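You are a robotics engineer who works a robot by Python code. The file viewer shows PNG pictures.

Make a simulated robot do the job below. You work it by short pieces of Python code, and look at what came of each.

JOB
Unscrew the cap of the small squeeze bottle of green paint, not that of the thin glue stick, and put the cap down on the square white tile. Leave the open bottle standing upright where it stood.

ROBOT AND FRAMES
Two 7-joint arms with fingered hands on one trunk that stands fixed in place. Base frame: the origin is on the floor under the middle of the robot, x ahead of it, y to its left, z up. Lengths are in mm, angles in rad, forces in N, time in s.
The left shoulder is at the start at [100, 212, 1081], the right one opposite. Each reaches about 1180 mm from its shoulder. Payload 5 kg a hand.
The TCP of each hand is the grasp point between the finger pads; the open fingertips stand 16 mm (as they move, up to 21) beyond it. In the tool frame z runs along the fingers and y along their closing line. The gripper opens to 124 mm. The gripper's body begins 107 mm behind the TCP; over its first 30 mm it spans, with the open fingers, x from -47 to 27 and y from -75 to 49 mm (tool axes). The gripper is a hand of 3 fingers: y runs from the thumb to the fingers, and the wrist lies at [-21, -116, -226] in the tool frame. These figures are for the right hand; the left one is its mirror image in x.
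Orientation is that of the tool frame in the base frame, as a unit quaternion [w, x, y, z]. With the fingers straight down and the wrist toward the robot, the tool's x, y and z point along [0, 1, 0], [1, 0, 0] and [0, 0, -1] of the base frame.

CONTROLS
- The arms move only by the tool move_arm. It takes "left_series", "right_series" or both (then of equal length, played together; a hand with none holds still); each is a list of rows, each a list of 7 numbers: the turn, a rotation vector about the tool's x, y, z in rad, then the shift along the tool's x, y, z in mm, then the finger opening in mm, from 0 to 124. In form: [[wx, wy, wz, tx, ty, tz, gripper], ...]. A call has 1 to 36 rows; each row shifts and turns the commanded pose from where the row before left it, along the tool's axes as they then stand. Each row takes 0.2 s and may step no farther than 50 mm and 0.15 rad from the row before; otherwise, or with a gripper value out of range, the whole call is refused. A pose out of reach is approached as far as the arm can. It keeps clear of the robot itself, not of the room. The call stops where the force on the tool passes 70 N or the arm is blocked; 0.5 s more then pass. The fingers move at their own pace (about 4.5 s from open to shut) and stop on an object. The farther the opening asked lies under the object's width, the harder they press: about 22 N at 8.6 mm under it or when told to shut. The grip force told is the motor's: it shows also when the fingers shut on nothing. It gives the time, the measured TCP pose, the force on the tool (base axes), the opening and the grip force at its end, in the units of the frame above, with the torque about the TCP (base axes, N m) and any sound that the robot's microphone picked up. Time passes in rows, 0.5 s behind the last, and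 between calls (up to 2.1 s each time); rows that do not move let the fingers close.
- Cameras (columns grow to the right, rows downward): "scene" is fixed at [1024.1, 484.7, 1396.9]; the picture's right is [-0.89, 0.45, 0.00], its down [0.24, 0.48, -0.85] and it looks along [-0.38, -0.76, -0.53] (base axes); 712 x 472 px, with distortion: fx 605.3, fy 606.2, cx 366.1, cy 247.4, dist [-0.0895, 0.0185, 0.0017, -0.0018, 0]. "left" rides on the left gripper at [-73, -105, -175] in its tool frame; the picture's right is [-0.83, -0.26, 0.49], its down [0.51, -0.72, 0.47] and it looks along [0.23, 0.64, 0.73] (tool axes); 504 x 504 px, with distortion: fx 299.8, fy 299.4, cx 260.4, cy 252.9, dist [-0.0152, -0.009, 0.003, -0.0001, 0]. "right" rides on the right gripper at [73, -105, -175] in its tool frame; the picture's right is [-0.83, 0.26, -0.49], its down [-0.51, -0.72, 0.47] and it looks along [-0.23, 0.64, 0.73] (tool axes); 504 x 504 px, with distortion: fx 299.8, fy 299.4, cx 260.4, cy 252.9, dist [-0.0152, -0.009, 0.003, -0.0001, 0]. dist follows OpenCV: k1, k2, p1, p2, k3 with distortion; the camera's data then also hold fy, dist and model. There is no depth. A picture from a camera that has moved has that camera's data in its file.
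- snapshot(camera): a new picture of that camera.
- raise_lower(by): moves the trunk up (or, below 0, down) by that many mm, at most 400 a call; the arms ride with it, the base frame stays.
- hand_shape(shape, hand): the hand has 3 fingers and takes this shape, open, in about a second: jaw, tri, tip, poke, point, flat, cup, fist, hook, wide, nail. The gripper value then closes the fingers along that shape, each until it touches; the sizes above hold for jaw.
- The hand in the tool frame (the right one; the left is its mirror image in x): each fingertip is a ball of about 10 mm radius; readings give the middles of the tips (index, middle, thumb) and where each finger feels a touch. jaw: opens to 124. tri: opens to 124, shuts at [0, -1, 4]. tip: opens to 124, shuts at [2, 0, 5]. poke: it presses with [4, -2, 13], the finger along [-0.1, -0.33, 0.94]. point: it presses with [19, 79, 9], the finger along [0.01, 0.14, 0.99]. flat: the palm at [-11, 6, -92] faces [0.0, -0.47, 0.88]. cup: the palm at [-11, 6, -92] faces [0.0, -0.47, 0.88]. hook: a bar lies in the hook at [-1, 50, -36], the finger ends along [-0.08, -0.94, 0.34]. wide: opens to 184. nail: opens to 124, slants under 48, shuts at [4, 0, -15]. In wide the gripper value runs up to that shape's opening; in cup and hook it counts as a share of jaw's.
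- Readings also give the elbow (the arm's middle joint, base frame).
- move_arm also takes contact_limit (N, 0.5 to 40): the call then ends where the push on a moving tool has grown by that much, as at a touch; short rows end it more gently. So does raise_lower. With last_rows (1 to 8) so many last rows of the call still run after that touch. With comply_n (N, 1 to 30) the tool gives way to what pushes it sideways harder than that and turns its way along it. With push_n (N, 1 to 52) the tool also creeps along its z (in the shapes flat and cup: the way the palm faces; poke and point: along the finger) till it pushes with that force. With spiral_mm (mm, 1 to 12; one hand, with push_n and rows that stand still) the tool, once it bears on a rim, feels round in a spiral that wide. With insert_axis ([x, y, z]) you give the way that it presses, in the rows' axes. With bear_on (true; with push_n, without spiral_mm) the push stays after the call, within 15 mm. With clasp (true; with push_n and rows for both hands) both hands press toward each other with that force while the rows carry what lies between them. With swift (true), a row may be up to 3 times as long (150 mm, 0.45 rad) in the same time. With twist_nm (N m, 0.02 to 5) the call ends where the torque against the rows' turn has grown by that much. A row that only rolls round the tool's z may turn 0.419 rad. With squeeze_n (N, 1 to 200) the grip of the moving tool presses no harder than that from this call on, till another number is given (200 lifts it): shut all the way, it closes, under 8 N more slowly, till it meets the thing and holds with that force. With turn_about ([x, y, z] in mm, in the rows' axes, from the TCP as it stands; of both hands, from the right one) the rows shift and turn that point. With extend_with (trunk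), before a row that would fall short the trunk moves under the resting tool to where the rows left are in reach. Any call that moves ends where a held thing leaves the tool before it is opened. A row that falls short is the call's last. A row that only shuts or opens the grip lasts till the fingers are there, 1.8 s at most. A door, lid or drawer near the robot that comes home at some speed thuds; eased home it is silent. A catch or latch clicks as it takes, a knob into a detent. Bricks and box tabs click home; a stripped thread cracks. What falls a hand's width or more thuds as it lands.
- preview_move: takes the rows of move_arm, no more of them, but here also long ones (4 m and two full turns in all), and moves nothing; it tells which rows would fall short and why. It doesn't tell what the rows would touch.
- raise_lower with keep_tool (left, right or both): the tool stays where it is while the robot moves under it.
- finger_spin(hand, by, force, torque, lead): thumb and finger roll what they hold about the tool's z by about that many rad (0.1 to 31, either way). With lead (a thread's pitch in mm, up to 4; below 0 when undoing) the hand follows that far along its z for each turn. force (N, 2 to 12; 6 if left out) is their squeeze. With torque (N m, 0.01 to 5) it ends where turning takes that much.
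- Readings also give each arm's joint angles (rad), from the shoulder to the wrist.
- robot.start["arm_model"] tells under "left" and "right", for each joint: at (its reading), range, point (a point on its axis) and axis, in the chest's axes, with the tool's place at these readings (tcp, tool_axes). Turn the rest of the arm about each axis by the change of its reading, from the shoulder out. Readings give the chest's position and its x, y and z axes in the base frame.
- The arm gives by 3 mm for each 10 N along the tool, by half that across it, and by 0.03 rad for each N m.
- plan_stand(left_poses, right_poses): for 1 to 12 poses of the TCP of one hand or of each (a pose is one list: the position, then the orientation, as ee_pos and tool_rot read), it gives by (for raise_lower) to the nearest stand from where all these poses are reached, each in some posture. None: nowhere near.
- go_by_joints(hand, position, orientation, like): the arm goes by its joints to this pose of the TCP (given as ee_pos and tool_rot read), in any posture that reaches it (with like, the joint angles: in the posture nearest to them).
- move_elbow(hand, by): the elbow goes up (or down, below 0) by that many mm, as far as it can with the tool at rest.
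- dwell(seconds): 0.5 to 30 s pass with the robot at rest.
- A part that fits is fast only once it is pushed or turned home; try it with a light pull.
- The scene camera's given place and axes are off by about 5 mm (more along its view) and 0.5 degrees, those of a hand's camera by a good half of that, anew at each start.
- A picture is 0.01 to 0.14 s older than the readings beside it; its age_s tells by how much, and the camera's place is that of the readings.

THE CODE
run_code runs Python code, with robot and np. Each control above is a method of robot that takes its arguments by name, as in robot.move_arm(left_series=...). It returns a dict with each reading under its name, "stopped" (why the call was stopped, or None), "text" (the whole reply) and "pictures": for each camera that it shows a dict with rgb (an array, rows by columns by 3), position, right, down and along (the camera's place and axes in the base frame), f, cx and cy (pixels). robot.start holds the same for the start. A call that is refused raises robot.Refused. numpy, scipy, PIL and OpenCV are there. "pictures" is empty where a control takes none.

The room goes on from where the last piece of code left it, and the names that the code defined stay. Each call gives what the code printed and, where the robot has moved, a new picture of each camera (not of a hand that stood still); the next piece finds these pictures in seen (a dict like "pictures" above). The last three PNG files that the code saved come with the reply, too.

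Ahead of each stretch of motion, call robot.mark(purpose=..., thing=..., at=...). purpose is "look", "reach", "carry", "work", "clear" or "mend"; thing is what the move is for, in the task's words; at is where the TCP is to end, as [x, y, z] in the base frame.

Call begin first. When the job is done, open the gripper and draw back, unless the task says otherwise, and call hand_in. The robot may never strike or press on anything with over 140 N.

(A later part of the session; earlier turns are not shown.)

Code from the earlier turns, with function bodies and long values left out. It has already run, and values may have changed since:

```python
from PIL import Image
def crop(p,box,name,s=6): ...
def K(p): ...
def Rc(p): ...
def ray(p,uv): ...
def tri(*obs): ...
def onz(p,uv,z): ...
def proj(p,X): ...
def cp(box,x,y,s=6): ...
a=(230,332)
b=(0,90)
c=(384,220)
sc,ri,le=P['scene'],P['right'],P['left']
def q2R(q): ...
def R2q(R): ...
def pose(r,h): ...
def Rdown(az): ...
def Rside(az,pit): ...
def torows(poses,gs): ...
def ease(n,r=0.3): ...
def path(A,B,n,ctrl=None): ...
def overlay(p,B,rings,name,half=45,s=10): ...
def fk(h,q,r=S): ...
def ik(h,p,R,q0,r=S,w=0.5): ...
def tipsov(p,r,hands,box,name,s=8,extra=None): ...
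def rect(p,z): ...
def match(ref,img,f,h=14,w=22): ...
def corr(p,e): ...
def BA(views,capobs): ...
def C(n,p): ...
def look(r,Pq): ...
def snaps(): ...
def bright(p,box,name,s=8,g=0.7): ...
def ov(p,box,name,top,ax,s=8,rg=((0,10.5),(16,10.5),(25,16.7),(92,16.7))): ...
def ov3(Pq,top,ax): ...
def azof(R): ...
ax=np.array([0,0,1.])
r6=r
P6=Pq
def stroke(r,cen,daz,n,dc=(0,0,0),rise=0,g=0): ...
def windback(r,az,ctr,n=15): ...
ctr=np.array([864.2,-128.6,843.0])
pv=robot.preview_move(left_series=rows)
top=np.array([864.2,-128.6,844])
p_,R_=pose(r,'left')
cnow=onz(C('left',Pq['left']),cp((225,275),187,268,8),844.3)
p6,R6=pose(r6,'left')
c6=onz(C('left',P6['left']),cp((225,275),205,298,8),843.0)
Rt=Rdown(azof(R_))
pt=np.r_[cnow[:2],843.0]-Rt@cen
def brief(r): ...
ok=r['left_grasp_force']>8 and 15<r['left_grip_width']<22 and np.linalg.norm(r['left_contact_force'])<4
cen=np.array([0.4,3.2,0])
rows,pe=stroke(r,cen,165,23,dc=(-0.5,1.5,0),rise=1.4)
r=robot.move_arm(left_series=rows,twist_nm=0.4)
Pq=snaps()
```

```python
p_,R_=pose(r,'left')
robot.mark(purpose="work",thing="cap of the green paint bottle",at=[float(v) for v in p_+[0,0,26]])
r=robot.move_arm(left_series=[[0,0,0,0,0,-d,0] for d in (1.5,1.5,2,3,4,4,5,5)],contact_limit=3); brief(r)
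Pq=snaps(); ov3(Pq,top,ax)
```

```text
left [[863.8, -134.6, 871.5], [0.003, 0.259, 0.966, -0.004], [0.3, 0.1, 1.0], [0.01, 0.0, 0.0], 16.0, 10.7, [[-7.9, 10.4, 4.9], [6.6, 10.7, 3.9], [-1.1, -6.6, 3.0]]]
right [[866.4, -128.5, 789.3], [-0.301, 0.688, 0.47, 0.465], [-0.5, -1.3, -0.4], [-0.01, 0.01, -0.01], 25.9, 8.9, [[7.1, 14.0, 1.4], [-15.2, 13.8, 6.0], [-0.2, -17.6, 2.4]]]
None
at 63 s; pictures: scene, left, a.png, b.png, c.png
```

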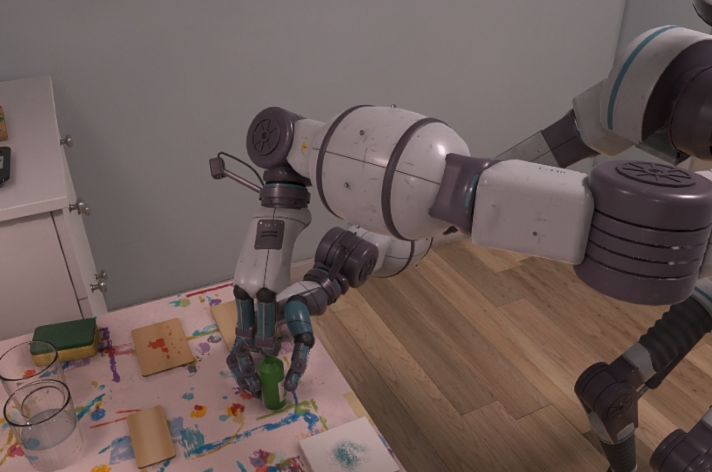

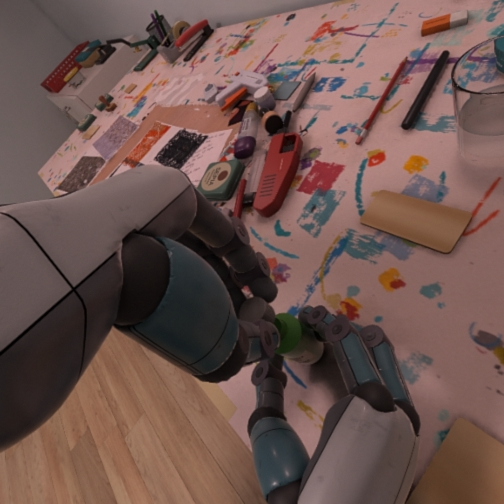

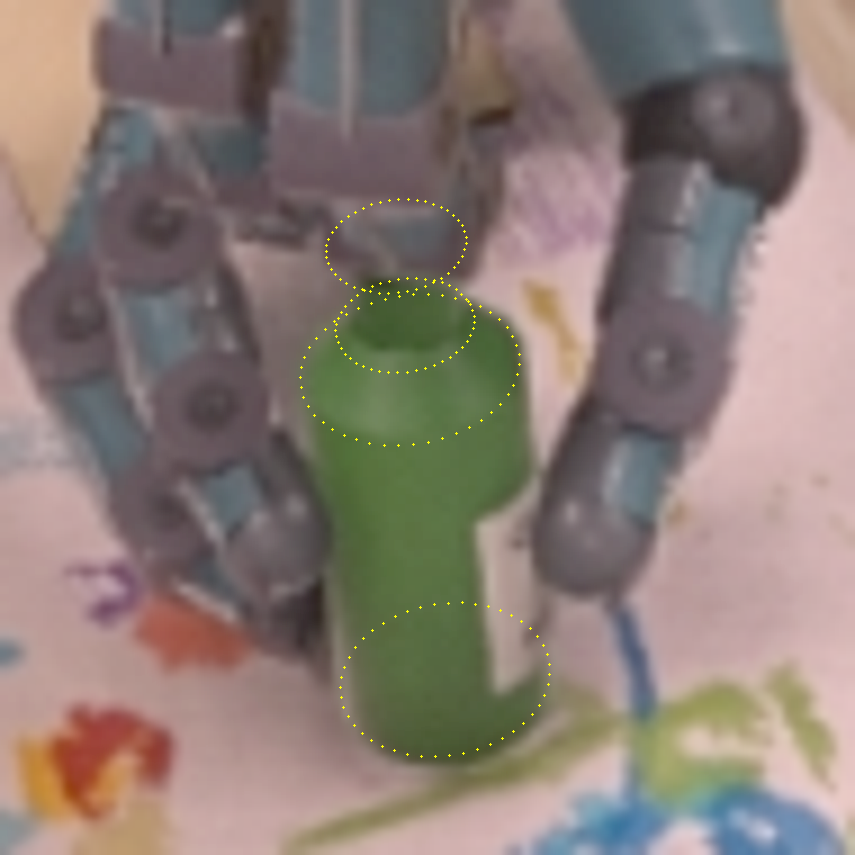

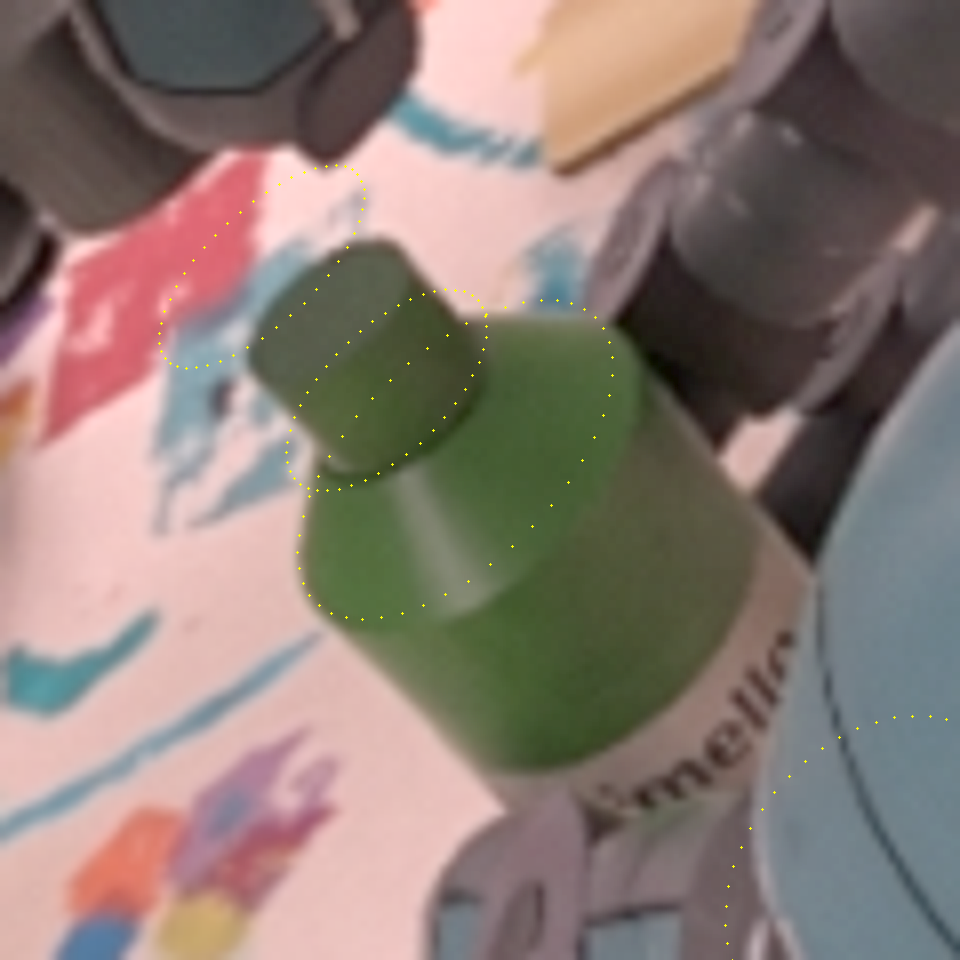

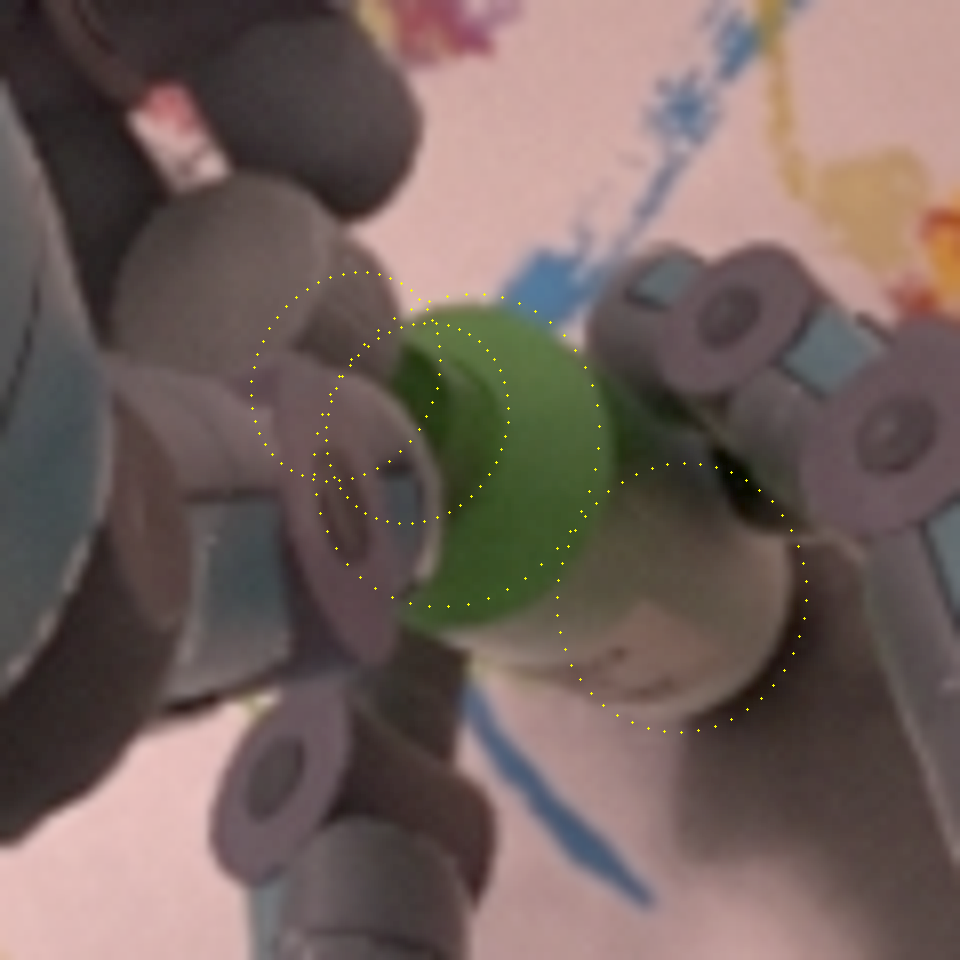

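```python
s_,r_,l_=C('scene',sc),C('right',ri),C('left',le)
t2=tri((s_,cp(a,810,506)),(r_,cp(b,223,475)))[0]; t3=tri((l_,cp(c,110,318)),(r_,cp(b,143,90)))[0]; tile=(t2+t3)/2; print(tile)
p_,R_=pose(r,'left'); Rt=Rdown(-15); pt=tile+[0,0,14.5+11]-Rt@cen
n=15
rows=torows(path((p_,R_),(pt,Rt),n,ctrl=[[850,-90,895],[pt[0],pt[1],885]]),[0]*n)
rr=[[0,0,0,0,0,0,float(g)] for g in [0,0,0,0,30,33,36,40,45,50,55,60,66,66,66]]
print(np.abs(rows).max(0))
pv=robot.preview_move(left_series=rows,right_series=rr); print(pv['text'])
if 'short' not in pv['text']:
    robot.mark(purpose="carry",thing="cap, to the square white tile",at=[float(v) for v in pt-[0,0,11]])
    r=robot.move_arm(left_series=rows,right_series=rr); brief(r)
Pq=snaps()
ov(C('scene',Pq['scene']),(225,325,400,472),'a.png',top,ax,6)
bright(Pq['right'],(60,240,300,504),'b.png',4)
bright(Pq['left'],(170,230,400,430),'c.png',4)
```

```text
[812.821   9.584 756.127]
[ 0.     0.001  0.124 18.998  8.523 18.704  0.   ]
every row is in reach
left fingertips at the last pose, as now bent (base frame): [[822.0, -5.0, 778.0], [827.0, 19.0, 778.0], [793.0, 15.0, 779.0]]
right fingertips at the last pose, as now bent (base frame): [[889.0, -129.0, 796.0], [887.0, -139.0, 773.0], [843.0, -115.0, 787.0]]
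left [[808.2, 10.3, 781.6], [-0.003, 0.791, 0.611, 0.001], [-0.2, -0.1, 0.6], [0.02, -0.03, 0.02], 16.2, 10.9, [[-7.5, 12.0, 4.1], [7.3, 10.9, 3.9], [-1.3, -7.7, 3.3]]]
right [[866.3, -128.5, 789.5], [-0.301, 0.688, 0.47, 0.465], [-0.2, 0.1, 0.1], [-0.03, -0.03, 0.0], 66.1, 0.0, None]
None
at 67 s; pictures: scene, right, left, a.png, b.png, c.png
```

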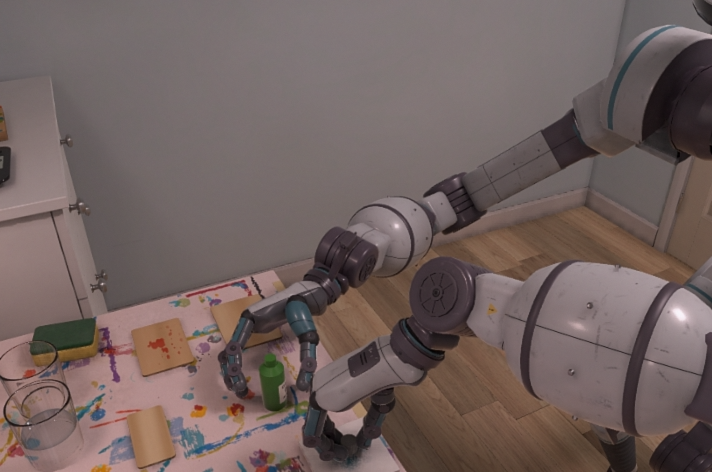

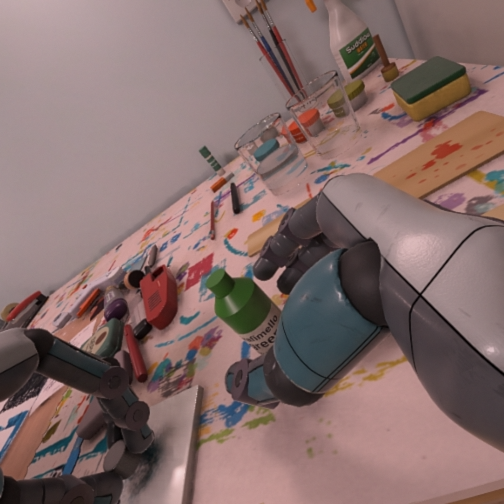

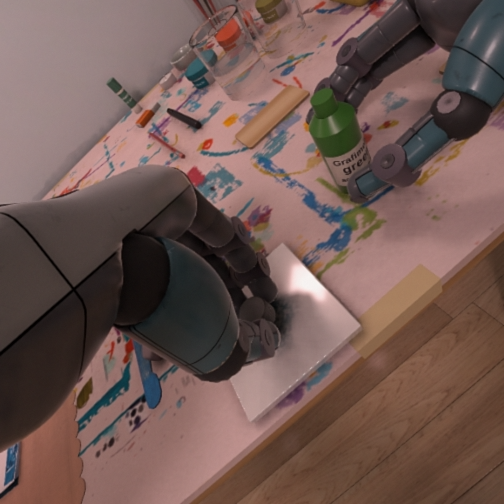

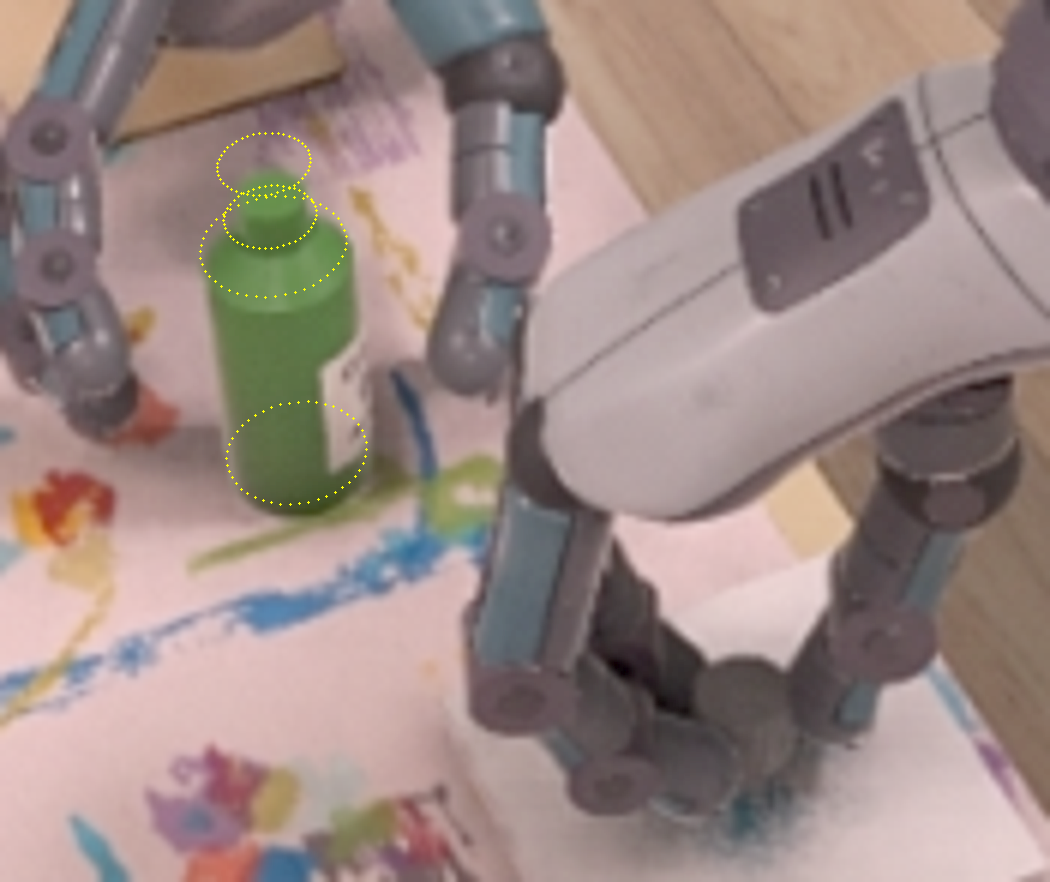

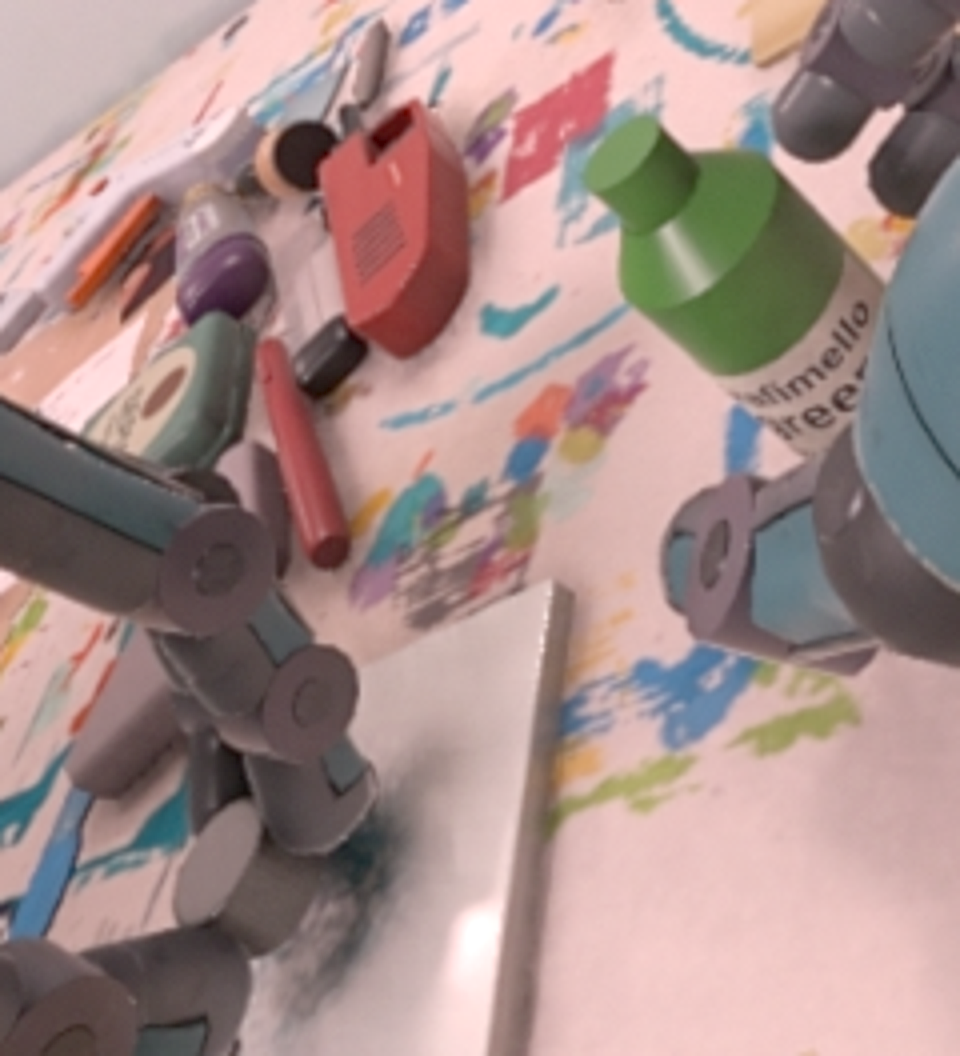

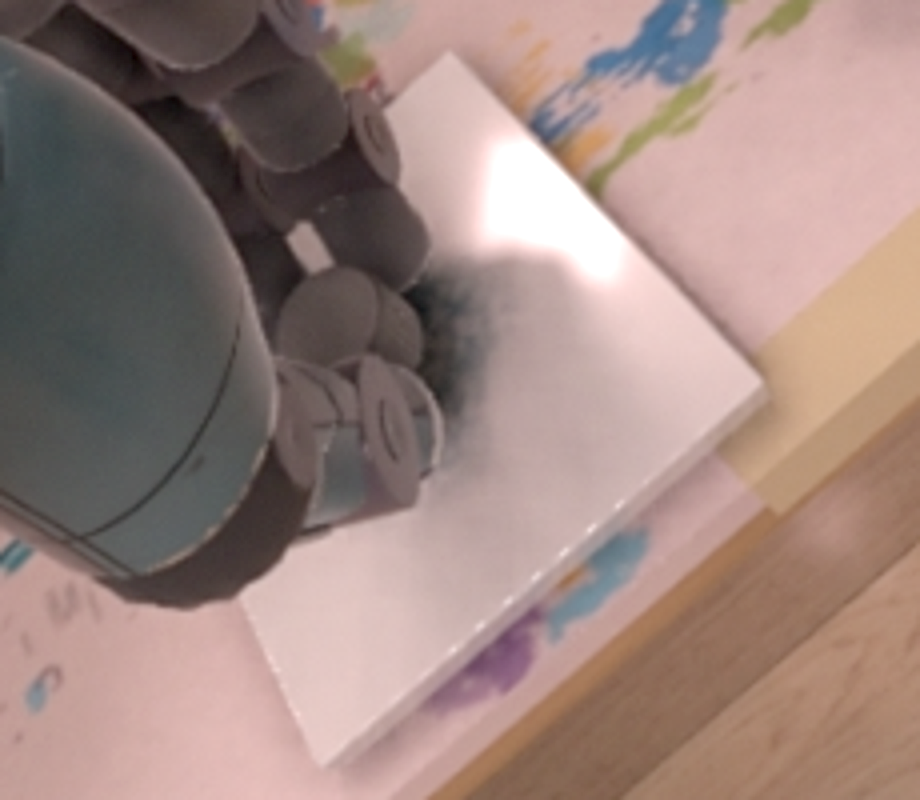

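```python
robot.mark(purpose="carry",thing="cap, to the square white tile",at=[float(v) for v in pt-[0,0,11]])
r=robot.move_arm(left_series=[[0,0,0,0,0,d,0] for d in (3,3,2.5,2,1.5,1.5,1.5,1.5)],contact_limit=2.5); brief(r)
Pq=snaps()
bright(Pq['scene'],(290,390,400,472),'a.png',8)
bright(Pq['right'],(80,400,210,504),'b.png',7)
bright(Pq['left'],(210,260,330,380),'c.png',7)
```

```text
left [[806.9, 11.8, 772.7], [-0.004, 0.793, 0.609, 0.001], [0.5, 0.8, 0.0], [0.0, 0.01, 0.04], 15.6, 11.5, [[-7.4, 12.4, 4.0], [7.5, 10.8, 4.1], [-1.0, -7.0, 3.6]]]
right [[866.2, -128.5, 789.6], [-0.301, 0.688, 0.47, 0.465], [0.0, -0.2, -0.6], [0.01, 0.0, 0.02], 66.2, 0.1, None]
stopped in row 5 (left hand): the force on the tool changed by as much as was asked; the commanded pose now lies on the row's line, as far along as the tool got
at 68 s; pictures: scene, left, a.png, b.png, c.png
```

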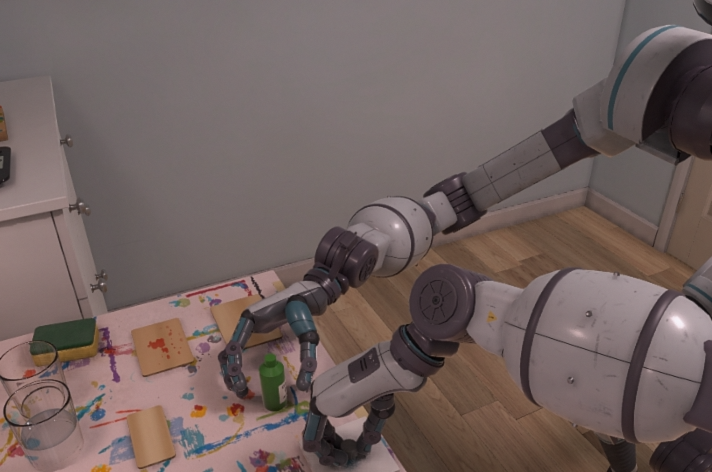

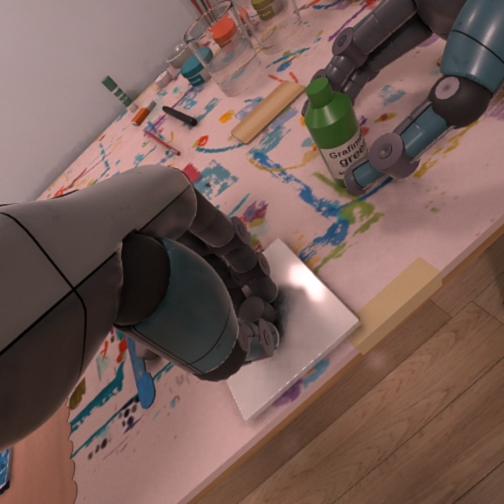

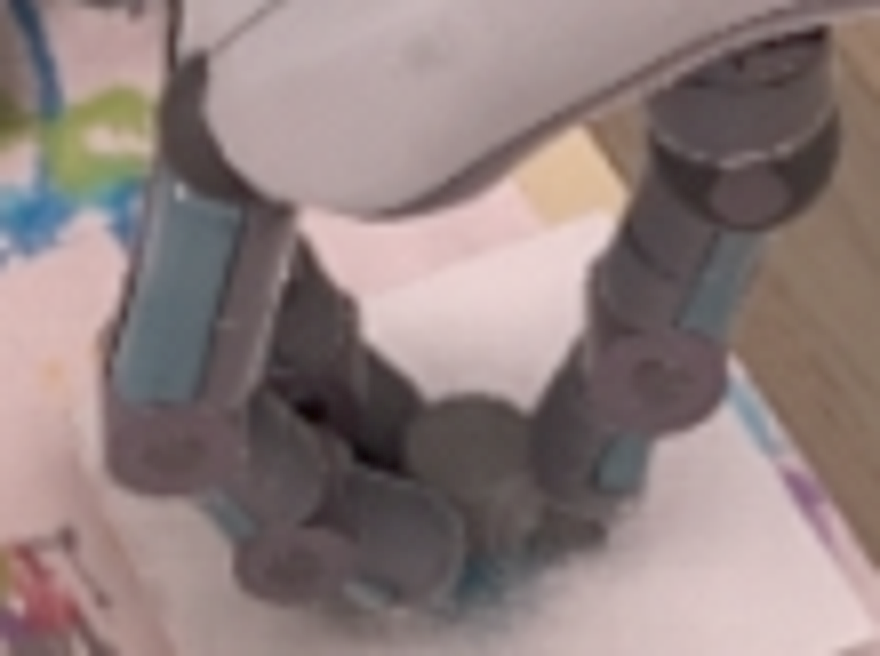

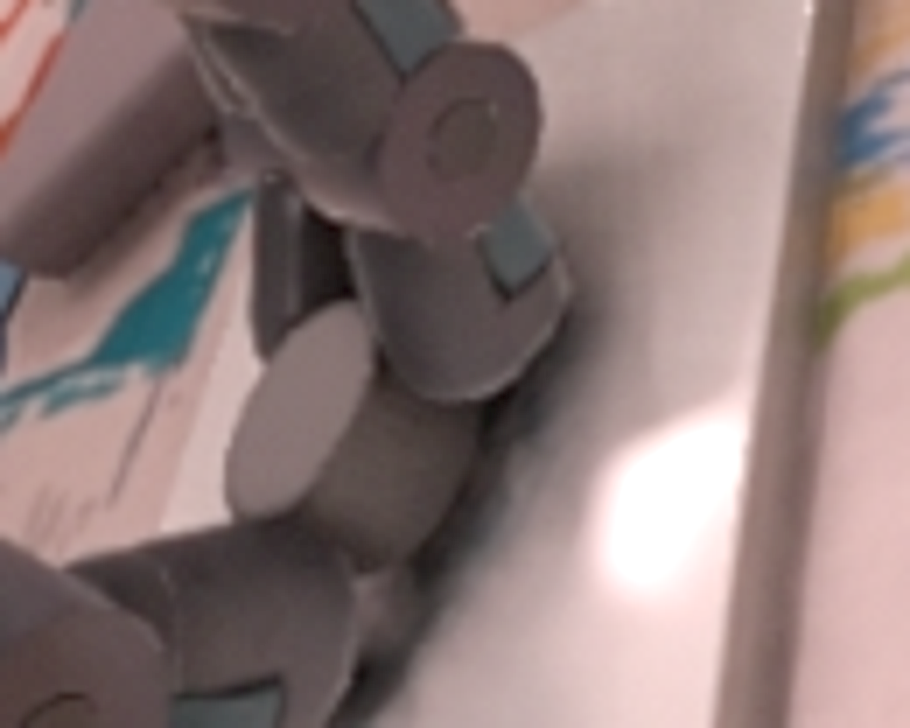

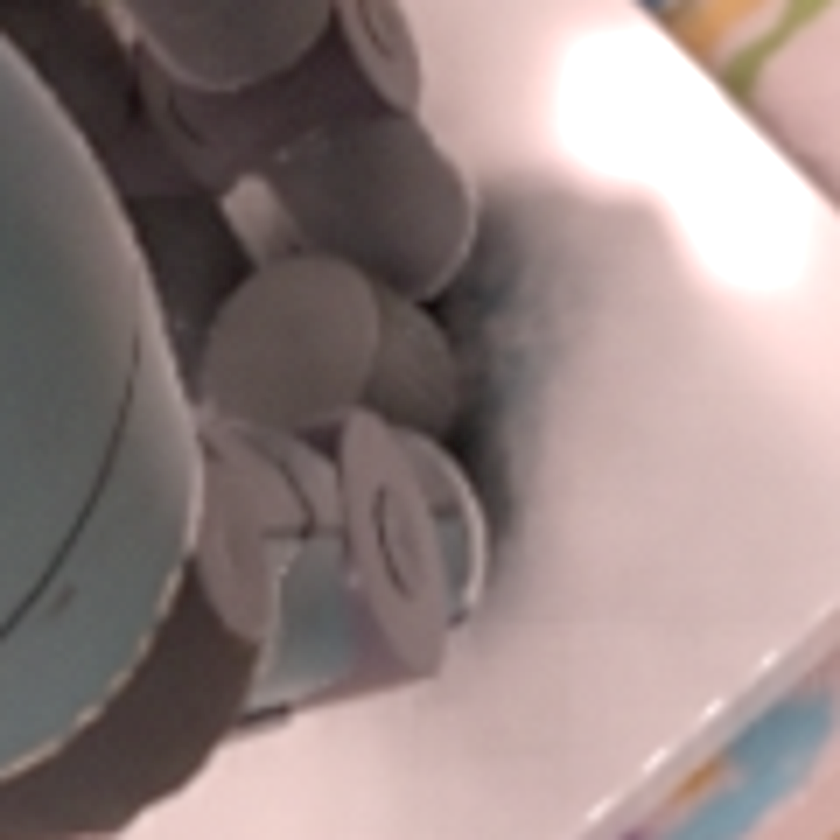

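```python
pL,RLc=pose(r,'left'); pR,RRc=pose(r,'right')
eL=pL+[-40,60,150]; eR=pR-130*RRc[:,2]+[0,0,40]
n=12
Lrows=[[0,0,0,0,0,-0.3,22],[0,0,0,0,0,-0.6,28],[0,0,0,0,0,-0.8,34],[0,0,0,0,0,-1,40]]+torows(path((pL,RLc),(eL,RLc),n,ctrl=[pL+[0,0,60],pL+[0,0,120]]),[48]*n)
Rrows=torows(path((pR,RRc),(eR,RRc),n+4,ctrl=[pR-80*RRc[:,2]]),[66]*(n+4))
pv=robot.preview_move(left_series=Lrows,right_series=Rrows); print(pv['text'])
if 'short' not in pv['text']:
    robot.mark(purpose="clear",thing="cap and open bottle",at=[float(v) for v in eL])
    r=robot.move_arm(left_series=Lrows,right_series=Rrows); print(r['text'])
Pq=snaps()
bright(Pq['scene'],(225,325,410,472),'a.png',6)
A=np.asarray(sc['rgb']).astype(np.uint8)[236:,:420];Bq=np.asarray(Pq['scene']['rgb']).astype(np.uint8)[236:,:420]
Image.fromarray(np.vstack([A,Bq])).resize((1050,1180),Image.BICUBIC).save('b.png')
```

```text
every row is in reach
left fingertips at the last pose, as now bent (base frame): [[782.0, 55.0, 923.0], [788.0, 79.0, 923.0], [753.0, 76.0, 924.0]]
right fingertips at the last pose, as now bent (base frame): [[863.0, -248.0, 886.0], [860.0, -257.0, 863.0], [780.0, -219.0, 876.0]]
time: 71.7
left_ee_pos: [767.1, 69.7, 928.6]
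left_tool_rot: [-0.003, 0.793, 0.609, 0.002]
left_contact_force: [-0.6, 0.0, -0.4]
left_wrist_torque: [-0.02, -0.02, 0.01]
left_grip_width: 47.1
left_grasp_force: 0.2
left_shape: tri
left_fingertips: [[-11.8, 33.4, 5.2], [11.2, 34.4, 5.8], [0.4, -33.0, 2.7]]
left_joint angles: [2.426, 0.763, -1.682, 1.96, 1.187, -1.187, 1.035]
left_elbow: [464.2, 517.2, 1156.7]
right_ee_pos: [820.9, -239.9, 879.0]
right_tool_rot: [-0.301, 0.688, 0.47, 0.465]
right_contact_force: [-0.4, 0.5, -0.6]
right_wrist_torque: [0.01, 0.02, 0.05]
right_grip_width: 66.2
right_grasp_force: 0.1
right_shape: jaw
right_fingertips: [[9.2, 42.7, 5.2], [-16.1, 43.7, 5.7], [-0.2, -45.2, 3.6]]
right_joint angles: [1.107, 1.009, -0.469, 1.948, 0.955, -0.541, 1.48]
right_elbow: [250.0, -606.9, 854.9]
left joints allow a turn about the tool's z of: [3.665, -2.269]
right joints allow a turn about the tool's z of: [2.269, -0.349]
trunk travel left (down, up): [-270.0, 294.0]
chest position: [84.4, 0.3, 1090.9]
chest axes: [[0.8043, 0.0002, -0.5942], [-0.0001, 1.0, 0.0001], [0.5942, 0.0, 0.8043]]
at 72 s; pictures: scene, right, left, a.png, b.png
```

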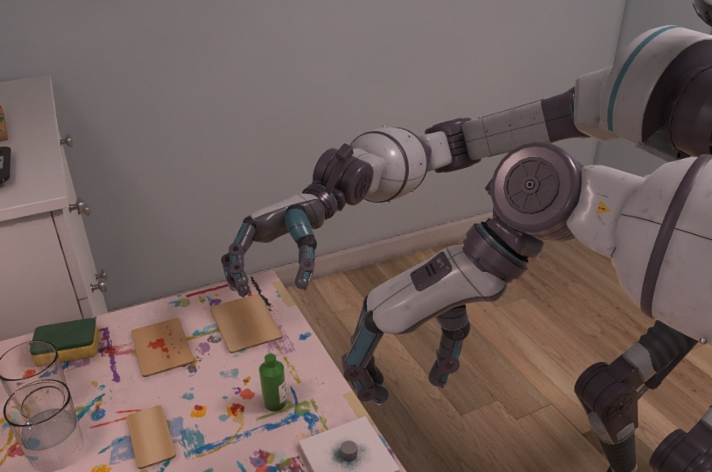

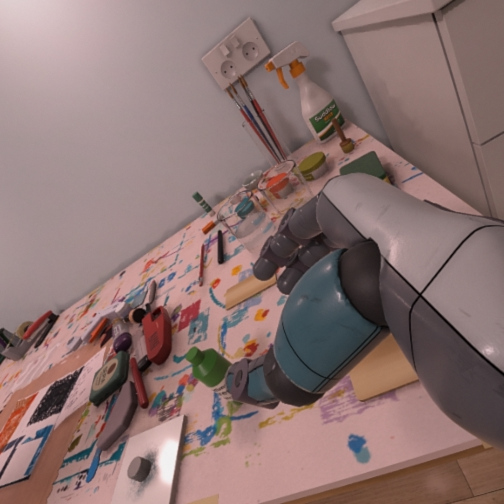

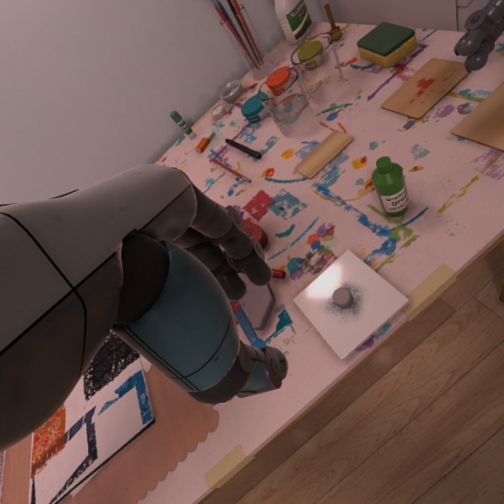

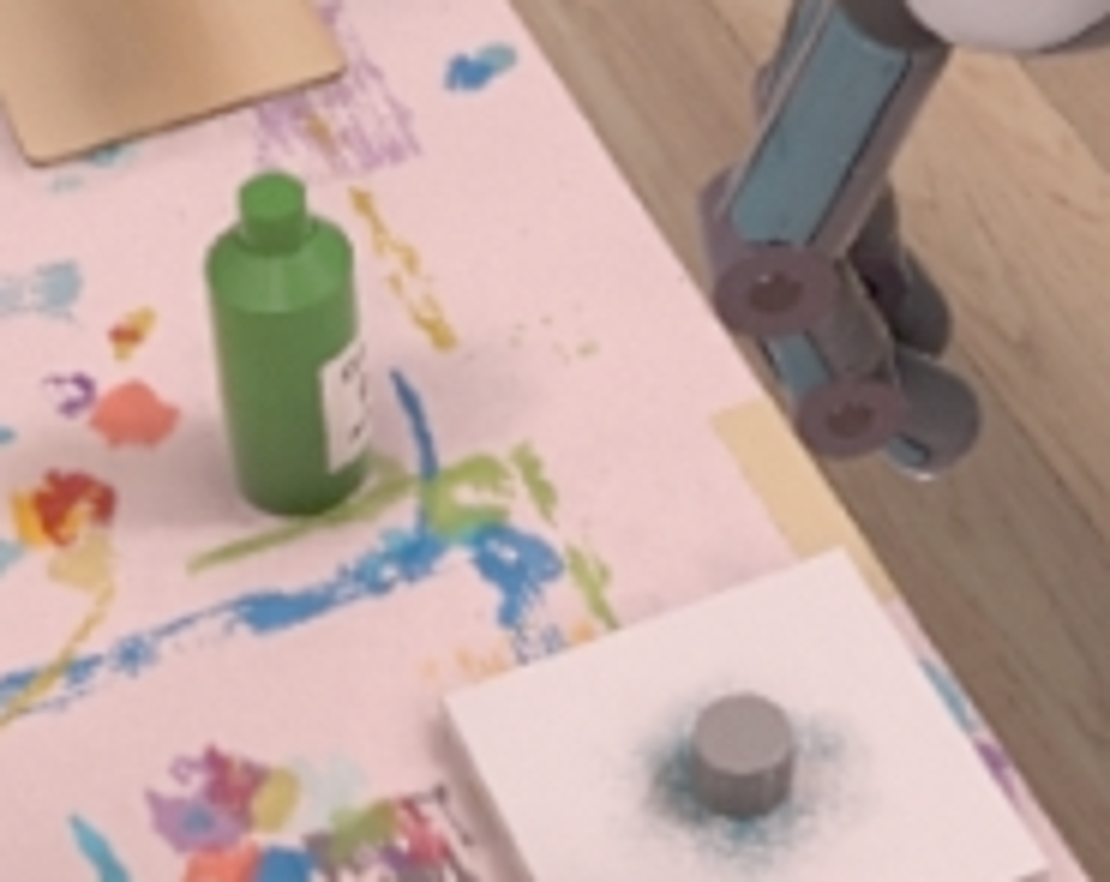

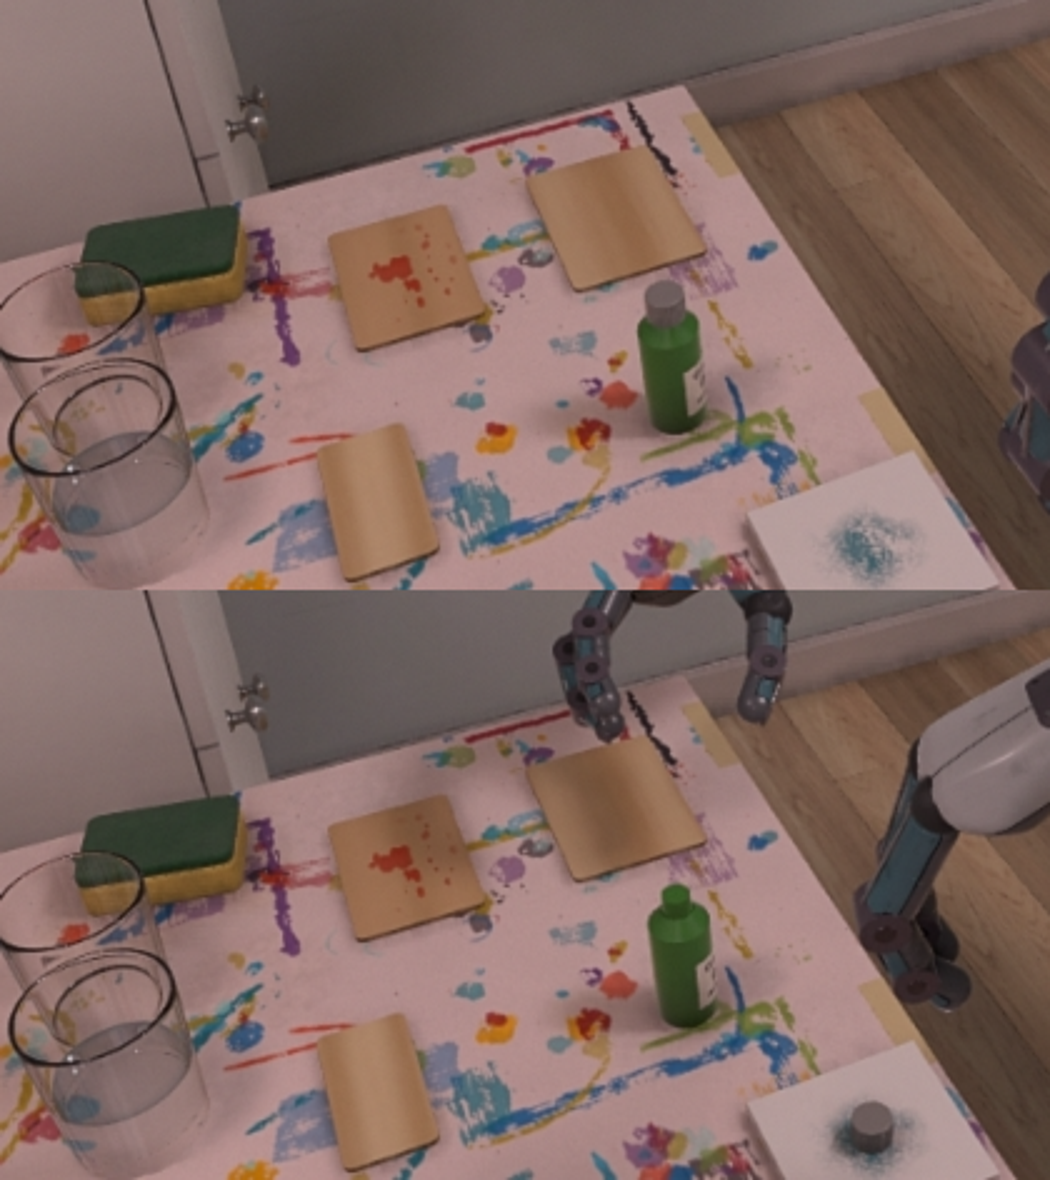

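Request:
hand_in()

```text
Handed in.
```

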